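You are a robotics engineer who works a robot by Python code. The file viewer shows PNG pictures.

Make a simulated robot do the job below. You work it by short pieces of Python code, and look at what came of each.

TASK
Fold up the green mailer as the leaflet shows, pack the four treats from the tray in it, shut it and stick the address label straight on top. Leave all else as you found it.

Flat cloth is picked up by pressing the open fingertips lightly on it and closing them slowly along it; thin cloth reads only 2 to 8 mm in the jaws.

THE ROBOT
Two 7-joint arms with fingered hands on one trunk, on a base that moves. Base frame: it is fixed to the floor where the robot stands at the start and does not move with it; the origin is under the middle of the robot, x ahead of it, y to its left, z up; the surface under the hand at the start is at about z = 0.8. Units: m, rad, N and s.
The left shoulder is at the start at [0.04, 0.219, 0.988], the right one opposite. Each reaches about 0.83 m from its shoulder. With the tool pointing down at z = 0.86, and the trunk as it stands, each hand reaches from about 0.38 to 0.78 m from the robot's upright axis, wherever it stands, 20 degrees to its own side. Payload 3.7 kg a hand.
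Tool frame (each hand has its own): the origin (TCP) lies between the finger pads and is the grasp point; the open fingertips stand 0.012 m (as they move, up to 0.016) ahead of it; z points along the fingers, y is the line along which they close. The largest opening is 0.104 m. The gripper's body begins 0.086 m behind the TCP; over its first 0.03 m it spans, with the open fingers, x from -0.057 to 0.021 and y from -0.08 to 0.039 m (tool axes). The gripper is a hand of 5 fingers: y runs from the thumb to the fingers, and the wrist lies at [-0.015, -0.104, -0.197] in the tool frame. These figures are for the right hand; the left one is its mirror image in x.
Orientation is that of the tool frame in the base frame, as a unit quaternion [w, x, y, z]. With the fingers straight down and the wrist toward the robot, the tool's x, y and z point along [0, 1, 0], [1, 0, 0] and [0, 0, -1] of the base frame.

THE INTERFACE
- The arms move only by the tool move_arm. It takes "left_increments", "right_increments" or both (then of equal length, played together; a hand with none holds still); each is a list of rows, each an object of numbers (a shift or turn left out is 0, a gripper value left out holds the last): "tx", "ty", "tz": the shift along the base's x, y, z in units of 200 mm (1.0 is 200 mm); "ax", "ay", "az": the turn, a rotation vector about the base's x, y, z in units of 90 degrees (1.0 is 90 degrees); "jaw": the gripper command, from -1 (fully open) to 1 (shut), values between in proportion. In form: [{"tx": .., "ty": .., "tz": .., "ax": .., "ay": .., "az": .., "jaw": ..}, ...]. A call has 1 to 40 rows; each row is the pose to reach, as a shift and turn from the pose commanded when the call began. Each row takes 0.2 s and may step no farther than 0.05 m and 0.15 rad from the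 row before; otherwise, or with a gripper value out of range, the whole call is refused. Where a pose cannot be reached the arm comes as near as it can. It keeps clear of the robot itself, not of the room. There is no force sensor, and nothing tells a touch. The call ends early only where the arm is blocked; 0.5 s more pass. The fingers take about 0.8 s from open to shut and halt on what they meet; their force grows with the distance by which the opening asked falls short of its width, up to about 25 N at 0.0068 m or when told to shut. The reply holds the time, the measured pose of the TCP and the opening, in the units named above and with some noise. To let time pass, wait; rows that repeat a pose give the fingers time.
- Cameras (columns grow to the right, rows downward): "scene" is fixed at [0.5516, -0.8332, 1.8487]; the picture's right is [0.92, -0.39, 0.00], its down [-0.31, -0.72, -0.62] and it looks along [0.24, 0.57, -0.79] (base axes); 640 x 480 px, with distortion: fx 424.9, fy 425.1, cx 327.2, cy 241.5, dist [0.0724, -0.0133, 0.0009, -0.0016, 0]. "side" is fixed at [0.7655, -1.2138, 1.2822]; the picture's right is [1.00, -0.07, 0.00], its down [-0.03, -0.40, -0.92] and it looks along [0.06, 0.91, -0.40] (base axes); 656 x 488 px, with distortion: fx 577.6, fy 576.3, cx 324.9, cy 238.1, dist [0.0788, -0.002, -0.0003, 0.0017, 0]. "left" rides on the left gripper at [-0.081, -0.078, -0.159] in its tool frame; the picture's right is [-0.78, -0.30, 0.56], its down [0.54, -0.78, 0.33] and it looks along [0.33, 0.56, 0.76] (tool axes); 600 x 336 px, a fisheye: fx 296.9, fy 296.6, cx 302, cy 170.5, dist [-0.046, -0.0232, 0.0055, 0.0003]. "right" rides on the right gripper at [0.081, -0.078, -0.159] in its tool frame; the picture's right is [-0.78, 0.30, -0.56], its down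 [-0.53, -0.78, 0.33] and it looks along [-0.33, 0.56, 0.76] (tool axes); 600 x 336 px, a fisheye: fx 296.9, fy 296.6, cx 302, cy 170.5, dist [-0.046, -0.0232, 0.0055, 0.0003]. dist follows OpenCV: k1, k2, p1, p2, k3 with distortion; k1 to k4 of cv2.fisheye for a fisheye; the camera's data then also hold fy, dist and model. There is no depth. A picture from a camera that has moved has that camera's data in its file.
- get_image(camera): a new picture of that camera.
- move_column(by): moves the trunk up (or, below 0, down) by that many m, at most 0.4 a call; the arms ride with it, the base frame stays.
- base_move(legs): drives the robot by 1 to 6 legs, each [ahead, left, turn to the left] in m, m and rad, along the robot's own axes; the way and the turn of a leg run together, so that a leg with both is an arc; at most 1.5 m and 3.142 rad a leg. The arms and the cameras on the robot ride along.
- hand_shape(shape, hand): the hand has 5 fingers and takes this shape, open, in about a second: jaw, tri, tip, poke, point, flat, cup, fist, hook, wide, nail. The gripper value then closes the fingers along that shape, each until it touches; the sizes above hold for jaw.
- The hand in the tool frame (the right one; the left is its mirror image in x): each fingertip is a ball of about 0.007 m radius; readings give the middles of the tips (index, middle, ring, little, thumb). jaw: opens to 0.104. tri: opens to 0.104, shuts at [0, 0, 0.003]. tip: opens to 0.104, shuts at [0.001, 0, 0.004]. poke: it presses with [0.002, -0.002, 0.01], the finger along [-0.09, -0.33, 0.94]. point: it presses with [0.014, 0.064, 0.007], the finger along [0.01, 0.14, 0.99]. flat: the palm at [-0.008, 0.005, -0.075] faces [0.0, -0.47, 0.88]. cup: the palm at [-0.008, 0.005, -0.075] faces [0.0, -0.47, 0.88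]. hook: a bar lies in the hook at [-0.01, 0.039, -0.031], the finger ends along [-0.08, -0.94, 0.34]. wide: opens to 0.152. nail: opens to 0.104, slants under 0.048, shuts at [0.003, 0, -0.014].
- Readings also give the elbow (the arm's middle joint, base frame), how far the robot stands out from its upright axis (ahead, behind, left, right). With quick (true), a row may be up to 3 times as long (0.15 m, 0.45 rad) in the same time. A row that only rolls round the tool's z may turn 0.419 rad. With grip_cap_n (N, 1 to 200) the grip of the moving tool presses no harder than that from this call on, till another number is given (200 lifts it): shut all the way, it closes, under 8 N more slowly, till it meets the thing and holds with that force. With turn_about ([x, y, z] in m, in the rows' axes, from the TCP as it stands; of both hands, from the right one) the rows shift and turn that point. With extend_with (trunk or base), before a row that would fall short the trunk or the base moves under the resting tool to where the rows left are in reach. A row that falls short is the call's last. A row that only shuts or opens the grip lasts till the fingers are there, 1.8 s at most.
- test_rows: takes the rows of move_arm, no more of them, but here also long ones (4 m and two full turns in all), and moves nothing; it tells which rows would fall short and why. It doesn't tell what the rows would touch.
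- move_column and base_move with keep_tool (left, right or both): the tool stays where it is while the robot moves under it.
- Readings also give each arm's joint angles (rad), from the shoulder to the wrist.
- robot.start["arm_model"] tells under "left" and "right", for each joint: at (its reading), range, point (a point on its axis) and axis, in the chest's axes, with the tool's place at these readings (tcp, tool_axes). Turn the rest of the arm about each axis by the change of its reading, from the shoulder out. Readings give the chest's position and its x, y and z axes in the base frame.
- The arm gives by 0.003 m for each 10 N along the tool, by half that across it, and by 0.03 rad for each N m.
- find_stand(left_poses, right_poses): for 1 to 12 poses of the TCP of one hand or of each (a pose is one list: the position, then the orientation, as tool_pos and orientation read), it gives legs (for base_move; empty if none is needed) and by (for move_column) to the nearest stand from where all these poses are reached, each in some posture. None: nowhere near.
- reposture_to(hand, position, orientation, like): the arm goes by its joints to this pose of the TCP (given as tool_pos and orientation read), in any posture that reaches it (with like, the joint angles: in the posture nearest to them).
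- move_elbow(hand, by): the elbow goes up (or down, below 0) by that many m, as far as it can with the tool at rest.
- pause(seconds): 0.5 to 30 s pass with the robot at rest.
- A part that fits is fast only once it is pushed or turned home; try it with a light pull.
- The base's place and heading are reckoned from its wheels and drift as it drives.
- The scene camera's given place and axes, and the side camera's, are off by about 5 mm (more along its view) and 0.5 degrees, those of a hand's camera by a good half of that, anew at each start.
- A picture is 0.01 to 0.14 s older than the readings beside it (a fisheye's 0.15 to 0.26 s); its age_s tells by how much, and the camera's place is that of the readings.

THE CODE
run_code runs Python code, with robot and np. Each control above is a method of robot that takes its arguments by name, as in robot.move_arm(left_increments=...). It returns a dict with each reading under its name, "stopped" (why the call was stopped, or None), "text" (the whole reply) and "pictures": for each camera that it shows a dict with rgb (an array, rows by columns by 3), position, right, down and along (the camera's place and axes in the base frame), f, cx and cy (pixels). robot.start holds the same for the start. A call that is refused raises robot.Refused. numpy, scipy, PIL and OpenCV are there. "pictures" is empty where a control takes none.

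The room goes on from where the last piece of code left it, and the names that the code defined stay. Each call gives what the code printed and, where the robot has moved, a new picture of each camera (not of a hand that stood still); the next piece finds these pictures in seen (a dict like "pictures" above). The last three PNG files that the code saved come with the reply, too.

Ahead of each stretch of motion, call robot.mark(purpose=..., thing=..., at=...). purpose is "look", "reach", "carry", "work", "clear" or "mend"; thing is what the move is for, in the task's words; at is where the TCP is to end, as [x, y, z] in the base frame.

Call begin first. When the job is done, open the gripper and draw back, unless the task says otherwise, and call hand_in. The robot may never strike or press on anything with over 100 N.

Request:
begin()

```text
The code runs in /workdir/runs/start0.
t: 0.0
left_tool_pos: [0.5972, 0.2199, 0.988]
left_orientation: [0.0, 0.707, 0.708, -0.001]
left_finger_gap: 0.1034
left_shape: jaw
left_fingertips: [[-0.006, 0.058, 0.0031], [0.0108, 0.0591, 0.0035], [0.0282, 0.0595, -0.0007], [0.0428, 0.0577, -0.0196], [0.0004, -0.0585, 0.0025]]
left_joint angles: [1.529, 0.538, -0.773, 1.396, 0.915, -1.799, 0.543]
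left_elbow: [0.3215, 0.3701, 0.9917]
right_tool_pos: [0.4205, 0.0667, 1.0623]
right_orientation: [-0.001, 0.707, 0.707, -0.001]
right_finger_gap: 0.1034
right_shape: jaw
right_fingertips: [[0.0058, 0.0578, 0.0037], [-0.0111, 0.0584, 0.0036], [-0.0277, 0.0592, -0.0002], [-0.0427, 0.0572, -0.0194], [0.0003, -0.0589, 0.0017]]
right_joint angles: [2.149, 0.087, -1.316, 1.513, -1.656, 1.813, -1.733]
right_elbow: [0.3037, -0.2292, 1.1652]
trunk travel left (down, up): [-0.225, 0.246]
robot x, y, heading: [-0.0008, 0.0058, 0.001]
stands out: [0.673, 0.427, 0.45, 0.289]
chest position: [0.0012, 0.0012, 0.988]
chest axes: [[1.0, 0.0, -0.002], [0.0, 1.0, -0.0012], [0.002, 0.0012, 1.0]]
at 0 s; pictures: scene, right, left, side
```

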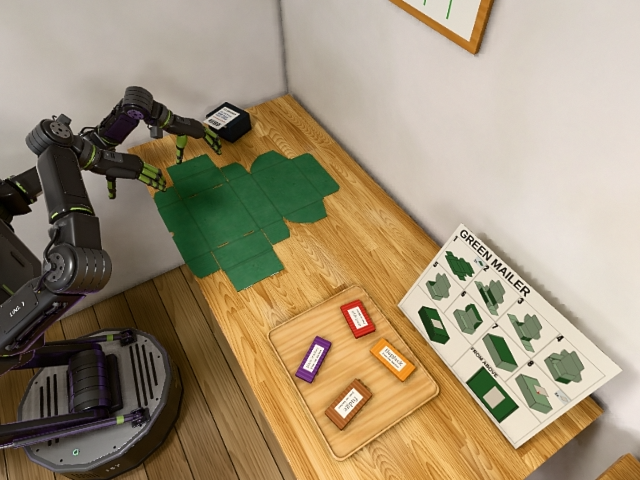

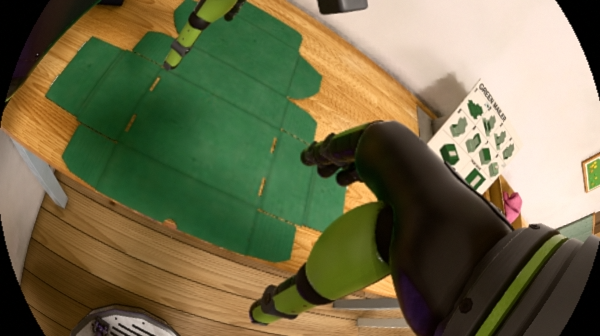

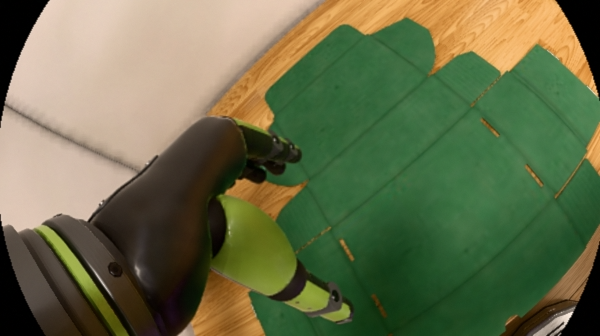

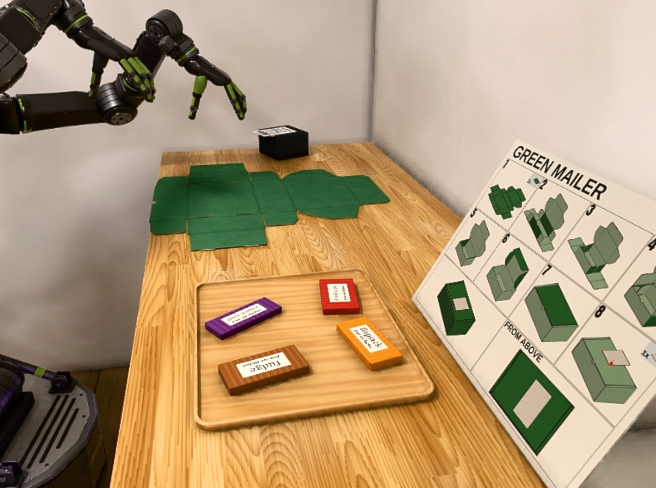

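```python
import cv2, numpy as np
from PIL import Image
S=robot.start
print(S.keys())
P=S['pictures']
for k,v in P.items():
    print(k,{a:(b if a!='rgb' else b.shape) for a,b in v.items()})
print(S['arm_model'])
def crop(img,box,s,name):
    x0,y0,x1,y1=box
    im=Image.fromarray(img[y0:y1,x0:x1]).resize(((x1-x0)*s,(y1-y0)*s),Image.LANCZOS); im.save(name)
crop(P['scene']['rgb'],(390,215,630,455),5,'a.png')
crop(P['side']['rgb'],(405,130,656,488),4,'b.png')
crop(P['scene']['rgb'],(140,90,360,300),5,'c.png')
```

```text
dict_keys(['stopped', 'text', 't', 'left_tool_pos', 'left_orientation', 'left_finger_gap', 'left_shape', 'left_fingertips', 'left_joint angles', 'left_elbow', 'right_tool_pos', 'right_orientation', 'right_finger_gap', 'right_shape', 'right_fingertips', 'right_joint angles', 'right_elbow', 'trunk travel left (down, up)', 'robot x, y, heading', 'stands out', 'chest position', 'chest axes', 'pictures', 'arm_model'])
scene {'position': array([ 0.5516, -0.8332,  1.8487]), 'right': array([ 0.9196, -0.3929,  0.    ]), 'down': array([-0.3094, -0.7241, -0.6164]), 'along': array([ 0.2422,  0.5668, -0.7874]), 'f': 424.9, 'cx': 327.2, 'cy': 241.5, 'fy': 425.1, 'dist': array([ 0.0724, -0.0133,  0.0009, -0.0016,  0.    ]), 'model': 'radial', 'age_s': 0.108, 'rgb': (480, 640, 3)}
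right {'position': array([0.3423, 0.148 , 1.221 ]), 'right': array([ 0.2959, -0.7769,  0.5557]), 'down': array([-0.7786, -0.5331, -0.3309]), 'along': array([ 0.5533, -0.3348, -0.7628]), 'f': 296.9, 'cx': 302.0, 'cy': 170.5, 'fy': 296.6, 'dist': array([-0.046 , -0.0232,  0.0055,  0.0003]), 'model': 'fisheye', 'age_s': 0.191, 'rgb': (336, 600, 3)}
left {'position': array([0.5186, 0.1401, 1.1477]), 'right': array([-0.2952, -0.7771, -0.5558]), 'down': array([-0.7783,  0.533 , -0.3318]), 'along': array([ 0.5542,  0.3347, -0.7622]), 'f': 296.9, 'cx': 302.0, 'cy': 170.5, 'fy': 296.6, 'dist': array([-0.046 , -0.0232,  0.0055,  0.0003]), 'model': 'fisheye', 'age_s': 0.217, 'rgb': (336, 600, 3)}
side {'position': array([ 0.7655, -1.2138,  1.2822]), 'right': array([ 0.9975, -0.07  ,  0.    ]), 'down': array([-0.028 , -0.3989, -0.9166]), 'along': array([ 0.0641,  0.9143, -0.3999]), 'f': 577.6, 'cx': 324.9, 'cy': 238.1, 'fy': 576.3, 'dist': array([ 0.0788, -0.002 , -0.0003,  0.0017,  0.    ]), 'model': 'radial', 'age_s': 0.102, 'rgb': (488, 656, 3)}
{'left': {'at': [1.52908, 0.53686, -0.77388, 1.39661, 0.91525, -1.79926, 0.54367], 'range': [[-1.15192, 2.96706], [-0.40143, 2.56563], [-2.56563, 2.56563], [0.03491, 2.51327], [-2.86234, 2.86234], [-2.00713, 2.00713], [-3.00197, 3.00197]], 'point': [[0.0381, 0.1494, 0.0008], [0.0381, 0.2179, 0.0009], [0.1198, 0.2666, -0.0023], [0.3181, 0.3682, 0.0043], [0.3832, 0.3331, 0.0652], [0.4885, 0.2328, 0.2013], [0.5217, 0.2329, 0.1574]], 'axis': [[0.0, -1.0, -0.0012], [0.0397, -0.0012, 0.9992], [-0.8586, -0.5115, 0.0335], [0.3378, -0.6137, -0.7137], [-0.5286, 0.5037, -0.6833], [-0.4114, -0.8561, -0.3128], [-0.6035, -0.0013, 0.7974]], 'slides': [False, False, False, False, False, False, False], 'tcp': [0.5934, 0.2181, 0.0042], 'tool_axes': [[-0.0012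, 1.0, 0.0007], [1.0, 0.0012, 0.0021], [0.0021, 0.0007, -1.0]]}, 'right': {'at': [2.1478, 0.08692, -1.31615, 1.51372, -1.65632, 1.8141, -1.73329], 'range': [[-1.15192, 2.96706], [-0.40143, 2.56563], [-2.56563, 2.56563], [0.03491, 2.51327], [-2.86234, 2.86234], [-2.00713, 2.00713], [-3.00197, 3.00197]], 'point': [[0.0381, -0.1518, 0.0005], [0.0381, -0.2203, 0.0004], [0.1174, -0.2287, 0.0523], [0.3012, -0.2288, 0.1784], [0.3161, -0.142, 0.2161], [0.3122, 0.0486, 0.2735], [0.3454, 0.0487, 0.2297]], 'axis': [[0.0, -1.0, -0.0012], [0.5472, 0.001, -0.837], [0.8339, -0.0875, 0.545], [-0.5478, -0.2519, 0.7978], [-0.0198, 0.9572, 0.2886], [-0.7865, 0.1634, -0.5956], [0.6039, 0.0012, -0.7971]], 'slides': [False, False, False, False, False, False, False], 'tcp': [0.4171, 0.0639, 0.0766], 'tool_axes': [[0.0005, 1.0, 0.0019], [1.0, -0.0005, 0.0026], [0.0026, 0.0019, -1.0]]}}
at 0 s; pictures: a.png, b.png, c.png
```

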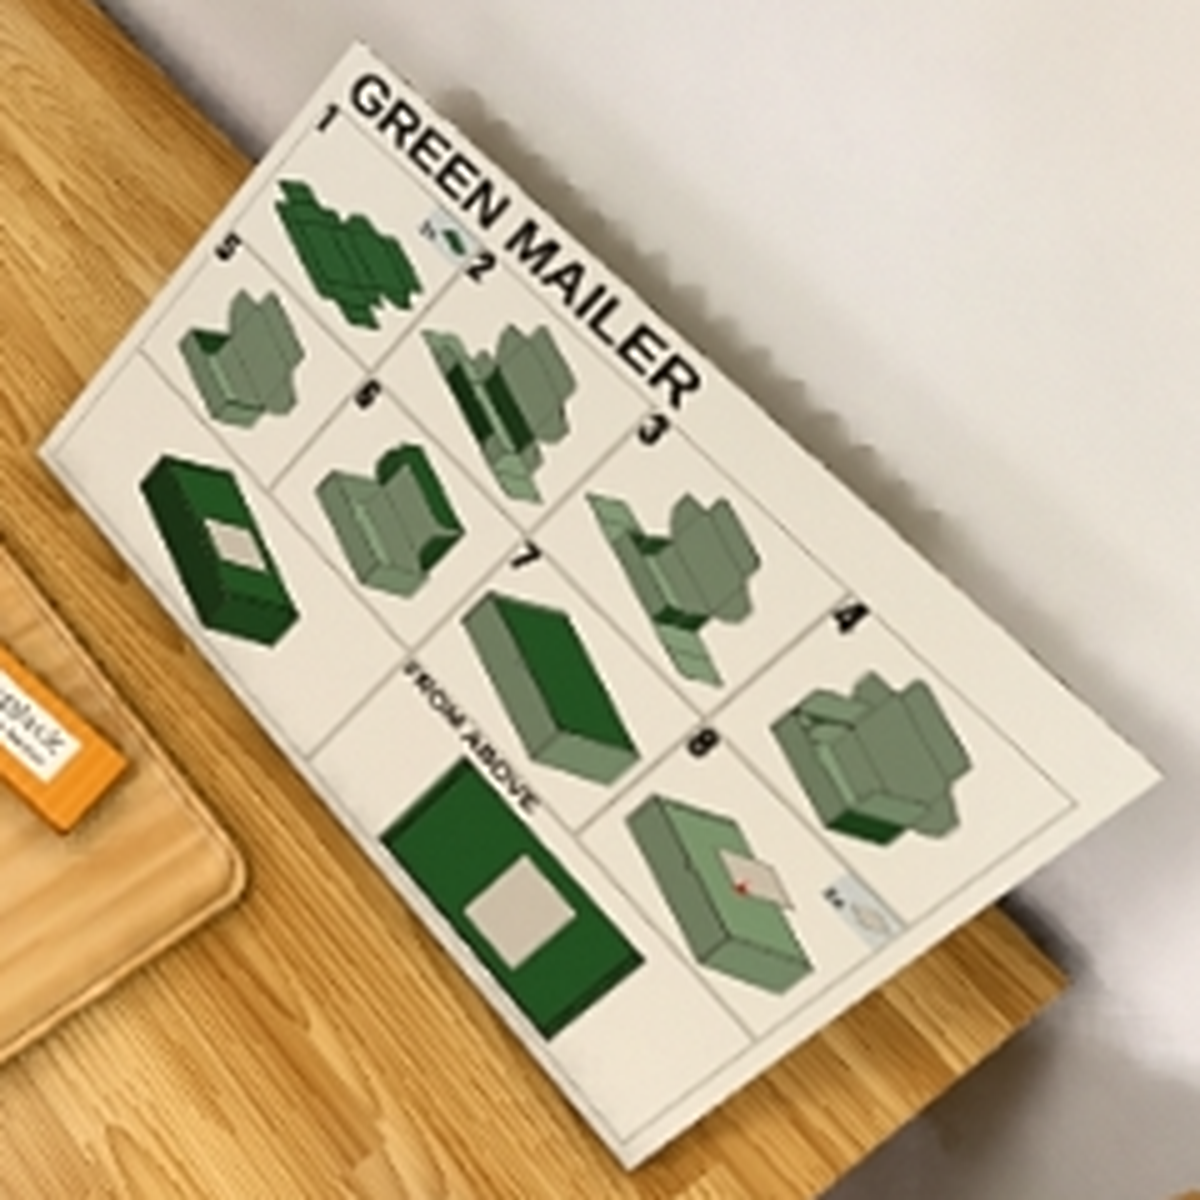

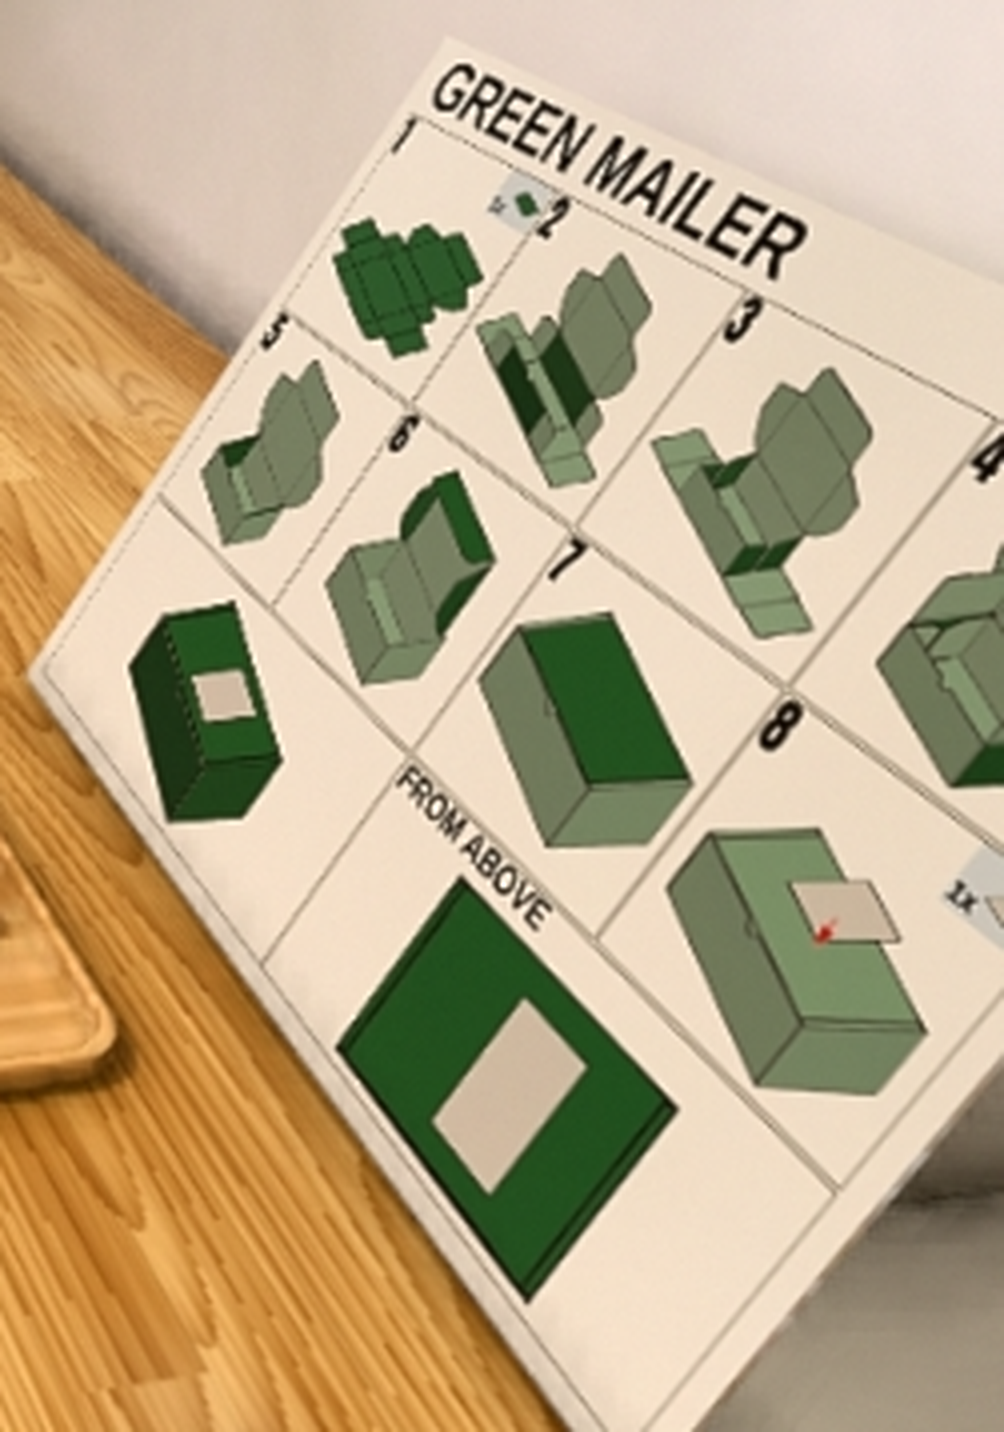

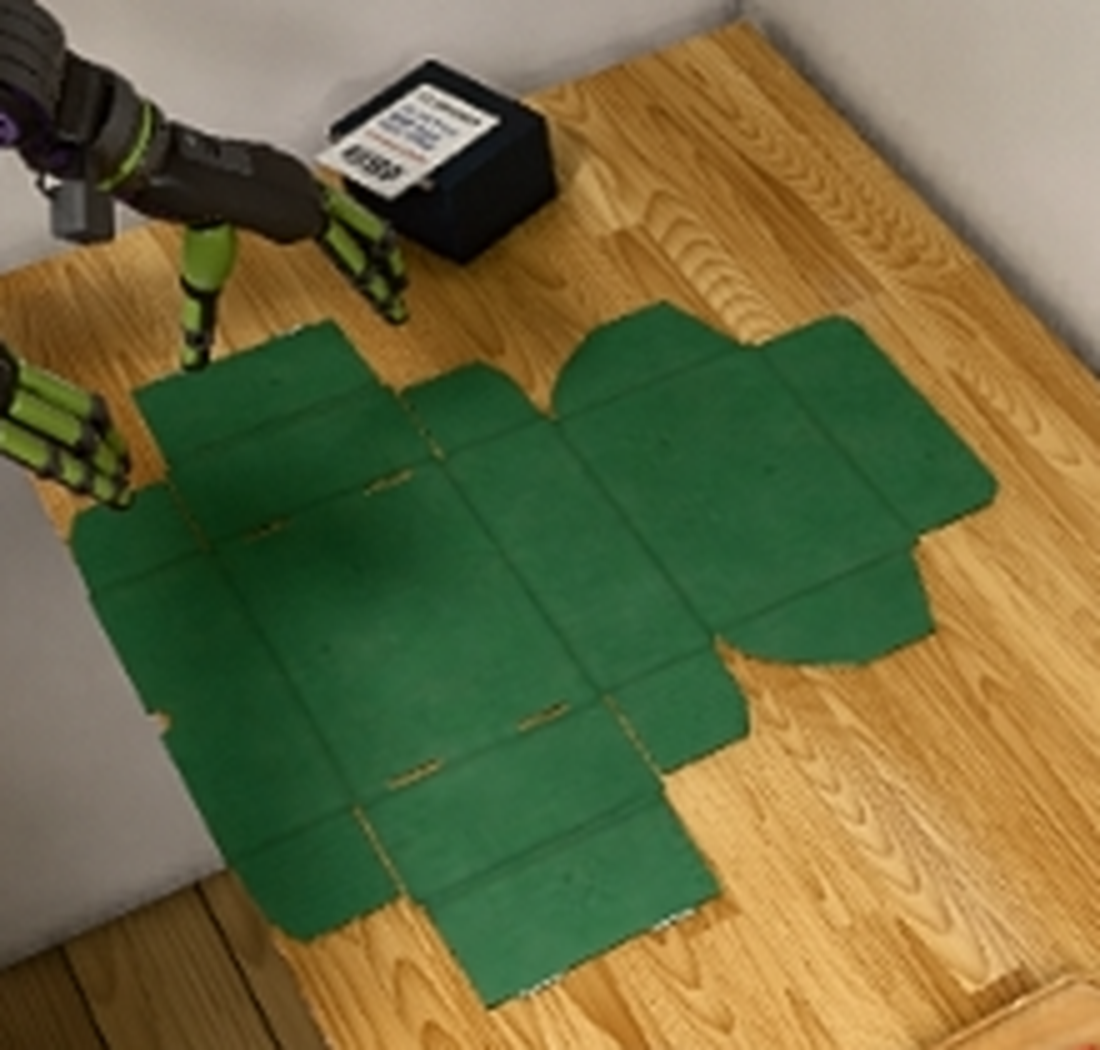

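```python
def grab(cam,n=1):
    ps=[robot.get_image(camera=cam) for i in range(n)]
    ps=[p['pictures'][cam] for p in ps]
    o=dict(ps[-1]); o['rgb']=np.mean([p['rgb'].astype(float) for p in ps],0).round().astype(np.uint8)
    return o
def proj(c,X):
    X=np.asarray(X,float); sh=X.shape[:-1]; X=X.reshape(-1,3)-c['position']
    x=X@c['right']; y=X@c['down']; z=X@c['along']
    d=c['dist']
    if c['model']=='fisheye':
        r=np.hypot(x,y); th=np.arctan2(r,z)
        td=th*(1+d[0]*th**2+d[1]*th**4+d[2]*th**6+d[3]*th**8)
        s=td/np.maximum(r,1e-9); u=x*s; v=y*s
        u=np.where(th>1.5,1e4,u)
    else:
        a=x/z; b=y/z; r2=a*a+b*b
        k=1+d[0]*r2+d[1]*r2**2+d[4]*r2**3
        u=a*k+2*d[2]*a*b+d[3]*(r2+2*a*a); v=b*k+d[2]*(r2+2*b*b)+2*d[3]*a*b
        u=np.where((z<=0)|(r2>2.5),1e4,u)
    return np.stack([u*c['f']+c['cx'],v*c['fy']+c['cy']],-1).reshape(*sh,2)
def ray(c,uv):
    K=np.array([[c['f'],0,c['cx']],[0,c['fy'],c['cy']],[0,0,1]])
    p=np.array(uv,float).reshape(-1,1,2)
    if c['model']=='fisheye': n=cv2.fisheye.undistortPoints(p,K,np.array(c['dist'],float))
    else: n=cv2.undistortPoints(p,K,np.array(c['dist'],float))
    n=n.reshape(-1,2)
    r=n[:,:1]*c['right']+n[:,1:]*c['down']+c['along']
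    r/=np.linalg.norm(r,axis=1,keepdims=True)
    return r[0] if np.ndim(uv)==1 else r
def onz(c,uv,z):
    r=ray(c,uv); t=(z-c['position'][2])/r[...,2]
    return c['position']+r*np.asarray(t)[...,None]
def tri(*cs):
    A=np.zeros((3,3));b=np.zeros(3);L=[]
    for c,uv in cs:
        r=ray(c,uv);M=np.eye(3)-np.outer(r,r);A+=M;b+=M@c['position'];L.append((M,c['position']))
    X=np.linalg.solve(A,b)
    return X,[np.linalg.norm(M@(X-p)) for M,p in L]
def rect(c,z,xr,yr,res=0.0006,grid=0.05):
    # top view: up = +x, left=+y
    xs=np.arange(xr[1],xr[0],-res); ys=np.arange(yr[1],yr[0],-res)
    Y,X=np.meshgrid(ys,xs); uv=proj(c,np.stack([X,Y,np.full_like(X,z)],-1)).astype(np.float32)
    im=cv2.remap(c['rgb'],uv[...,0],uv[...,1],cv2.INTER_CUBIC)
    im=np.ascontiguousarray(im)
    if grid:
        for x in np.arange(np.ceil(xr[0]/grid)*grid,xr[1],grid):
            r=int(round((xr[1]-x)/res)); cv2.line(im,(0,r),(14,r),(255,255,255),1); cv2.putText(im,'%.2f'%x,(16,r+4),0,0.4,(255,255,255),1)
            for y in np.arange(np.ceil(yr[0]/grid)*grid,yr[1],grid):
                q=int(round((yr[1]-y)/res)); cv2.drawMarker(im,(q,r),(255,0,255),0,6,1)
        for y in np.arange(np.ceil(yr[0]/grid)*grid,yr[1],grid):
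            q=int(round((yr[1]-y)/res)); cv2.line(im,(q,0),(q,14),(255,255,255),1); cv2.putText(im,'%.2f'%y,(q-14,28),0,0.4,(255,255,255),1)
    return im
def save(im,n): Image.fromarray(im).save(n)
C0={k:grab(k,6) for k in ['scene','side','left','right']}
print(robot.get_image(camera='scene')['t'])
for k,n in zip(['scene','left','right'],'abc'):
    save(rect(C0[k],0.8,(0.38,1.0),(-0.1,0.55)),n+'.png')
```

```text
Traceback (most recent call last):
  File "code2", line 56, in <module>
    print(robot.get_image(camera='scene')['t'])
          ~~~~~~~~~~~~~~~~~~~~~~~~~~~~~~~^^^^^
KeyError: 't'
at 0 s; pictures: none, as the robot has not moved
```

```python
for k,n in zip(['scene','left','right'],'abc'):
    save(rect(C0[k],0.8,(0.38,1.0),(-0.1,0.55)),n+'.png')
```

```text
at 0 s; pictures: a.png, b.png, c.png
```

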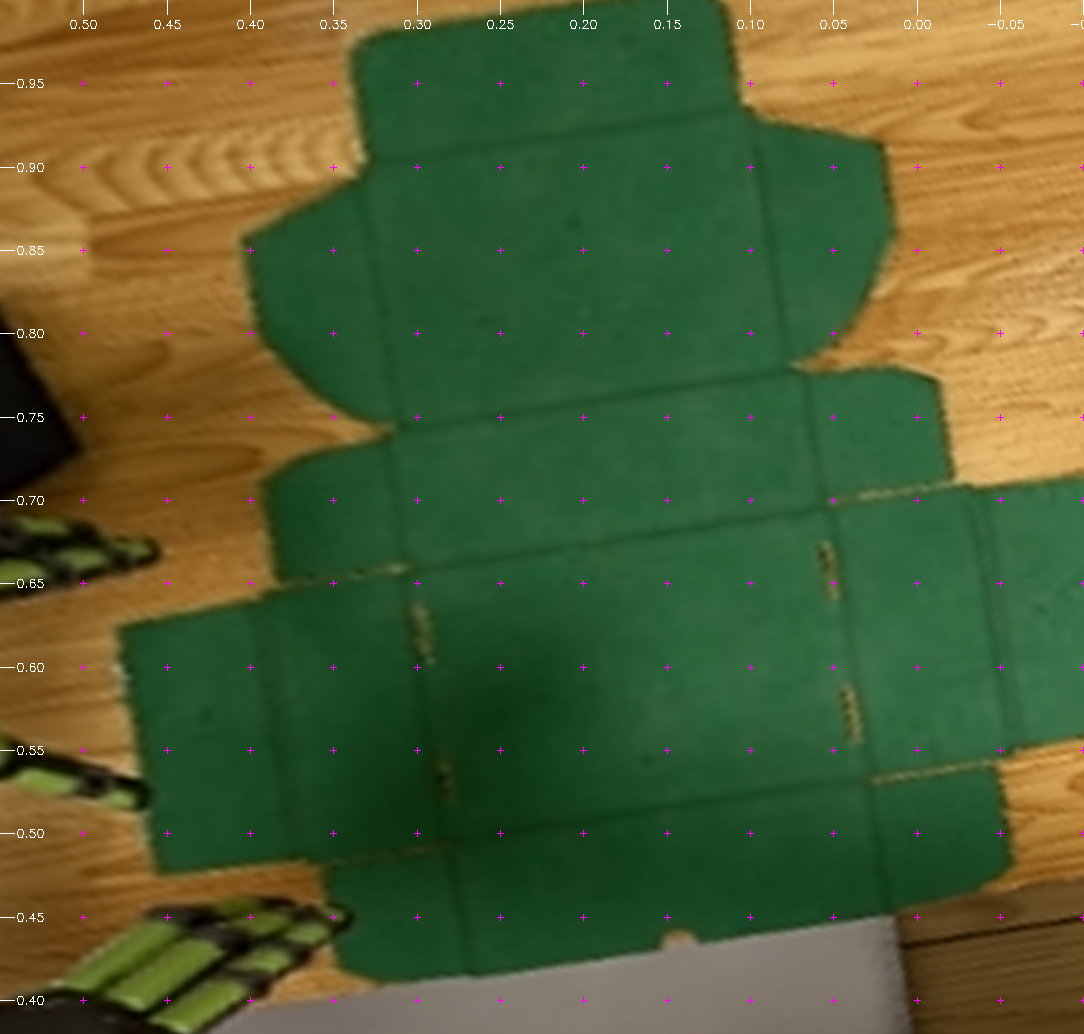

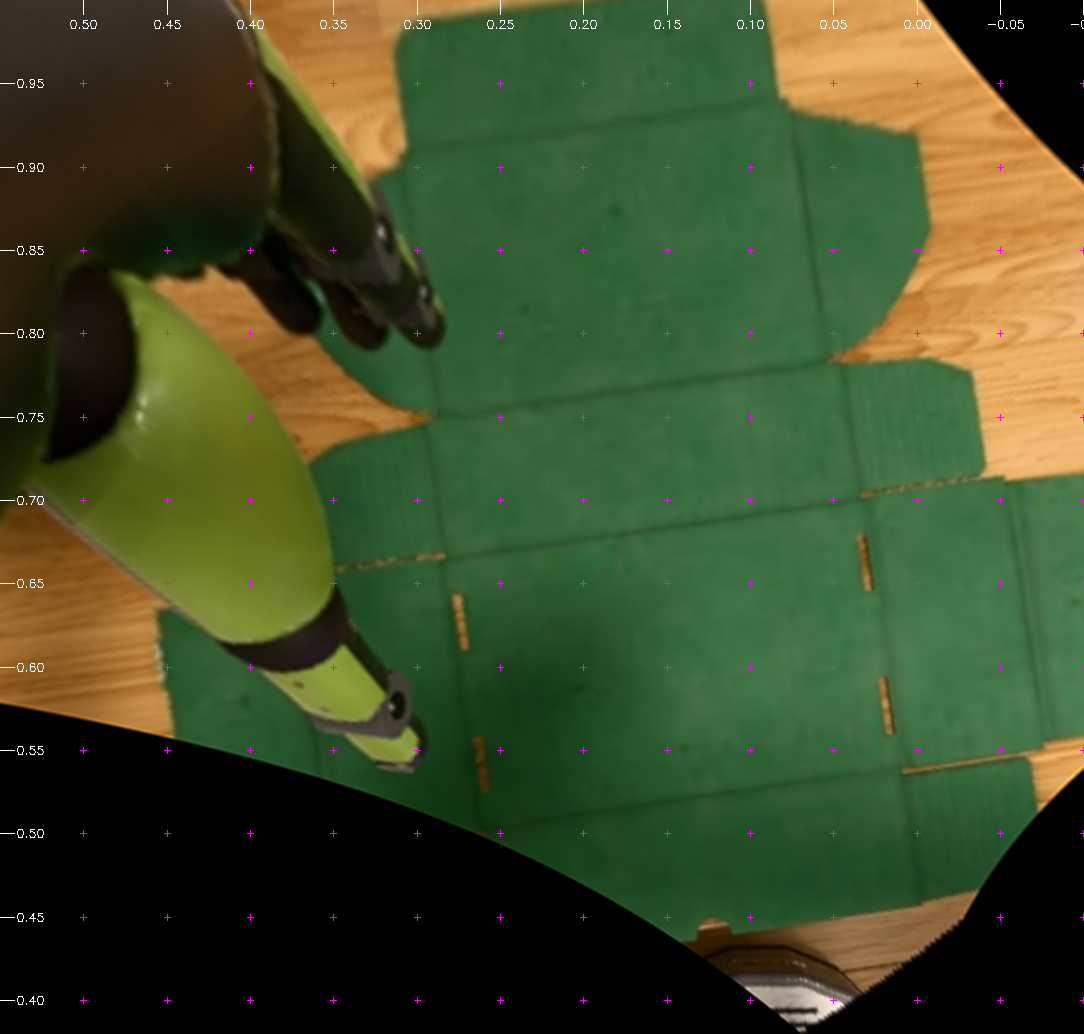

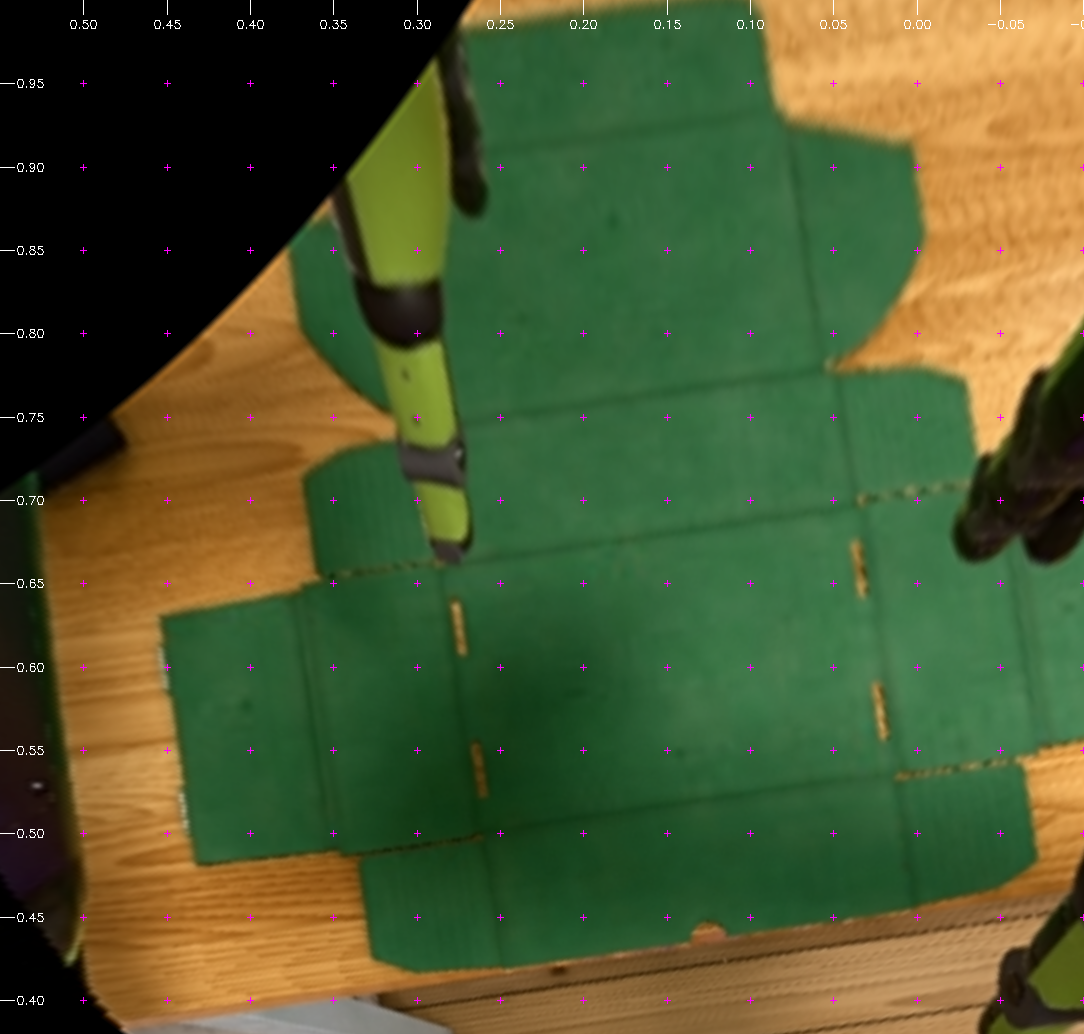

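```python
save(rect(C0['scene'],0.8,(0.3,1.3),(-0.85,0.8),res=0.0012,grid=0.1),'a.png')
save(rect(C0['side'],0.8,(0.3,1.3),(-0.85,0.8),res=0.0012,grid=0.1),'b.png')
# leaflet
src=np.float32([[461,223.5],[622.5,370],[516,449],[398,305.5]])
H=cv2.getPerspectiveTransform(src,np.float32([[0,0],[1400,0],[1400,1000],[0,1000]]))
save(cv2.warpPerspective(C0['scene']['rgb'],H,(1400,1000),flags=cv2.INTER_CUBIC),'c.png')
```

```text
at 0 s; pictures: a.png, b.png, c.png
```

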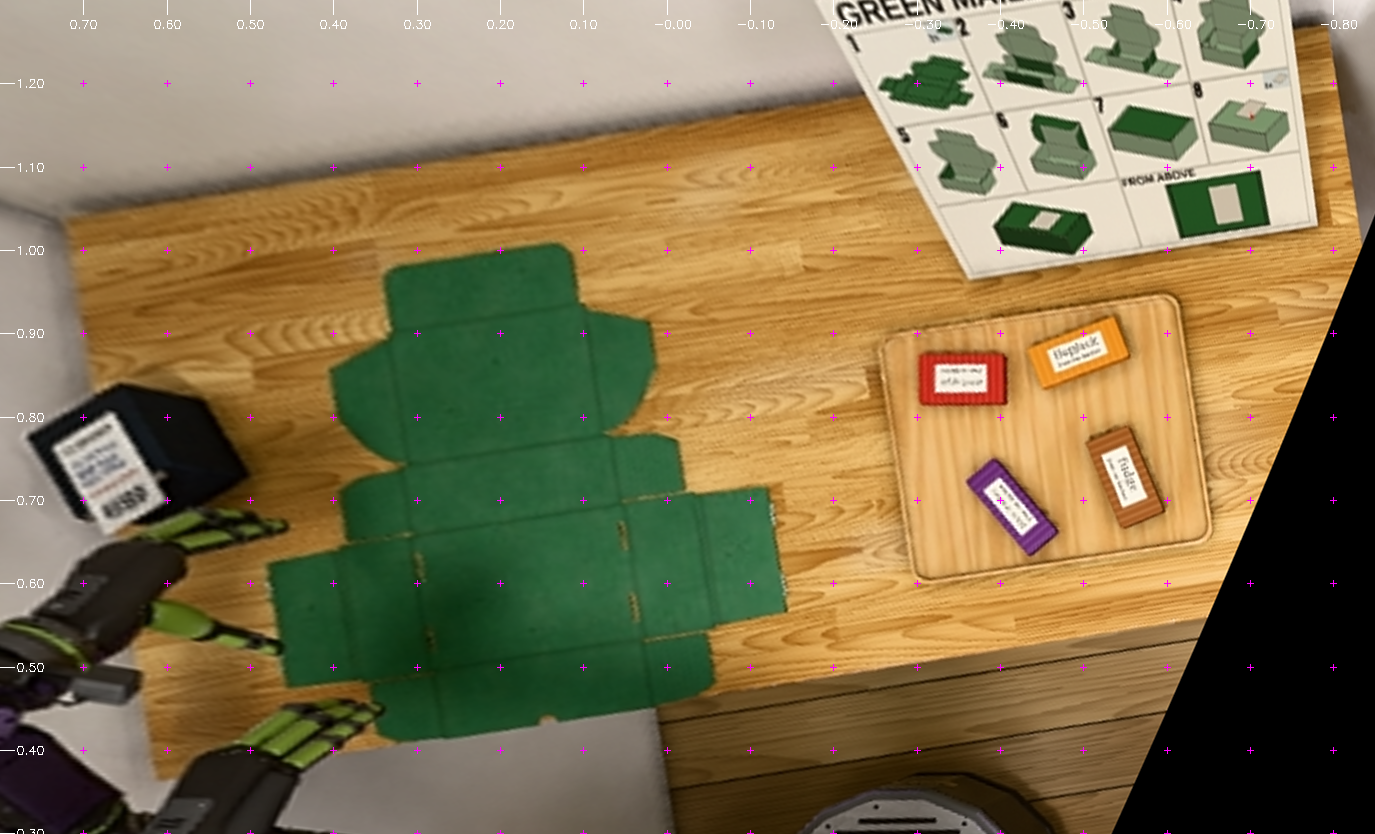

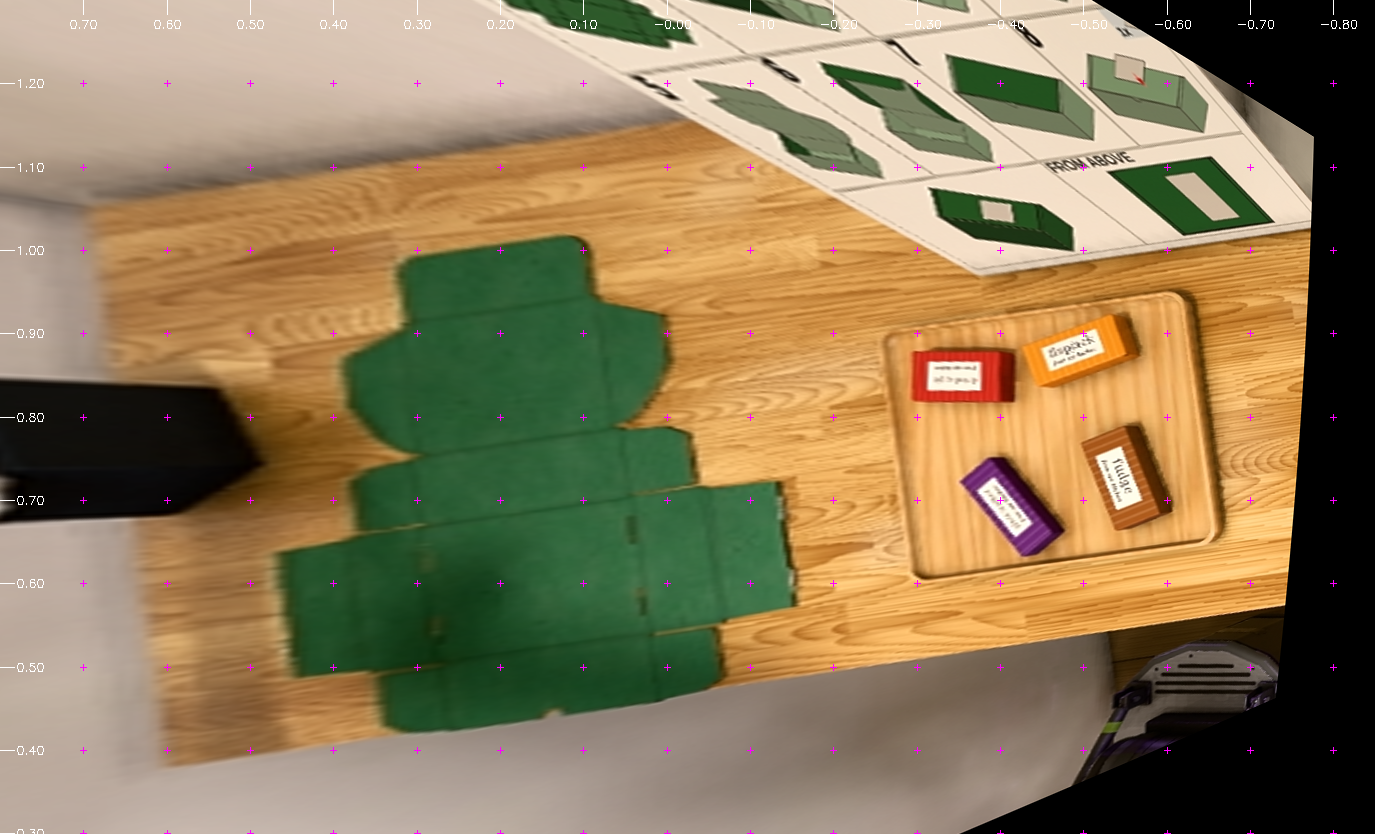

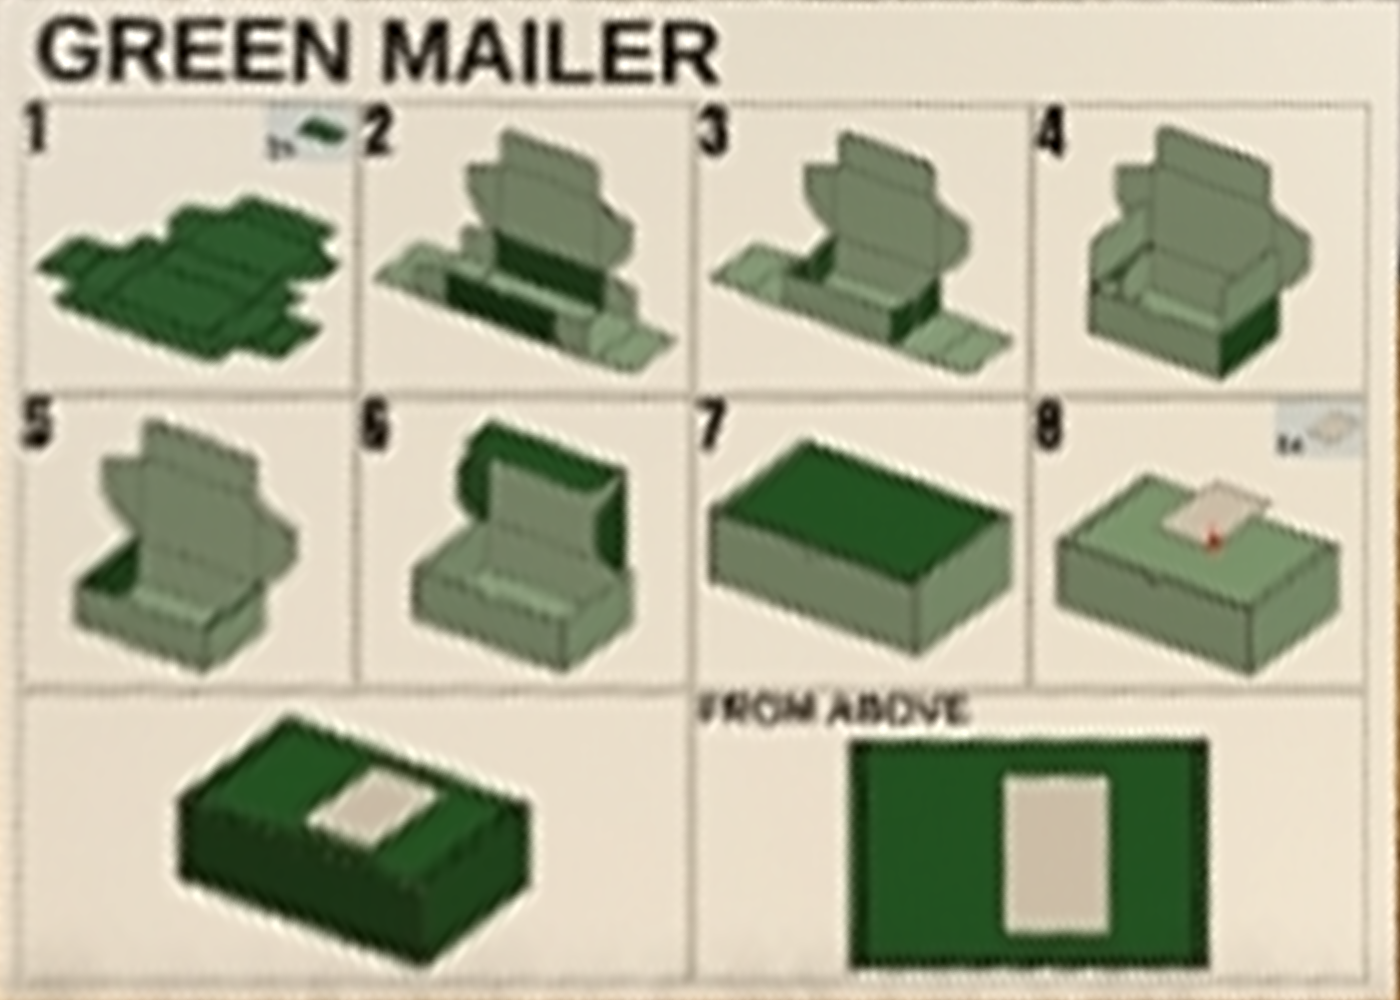

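```python
crop(C0['side']['rgb'],(140,110,400,260),6,'a.png')
crop(C0['right']['rgb'],(0,0,400,336),4,'b.png')
crop(C0['left']['rgb'],(200,0,600,336),4,'c.png')
```

```text
at 0 s; pictures: a.png, b.png, c.png
```

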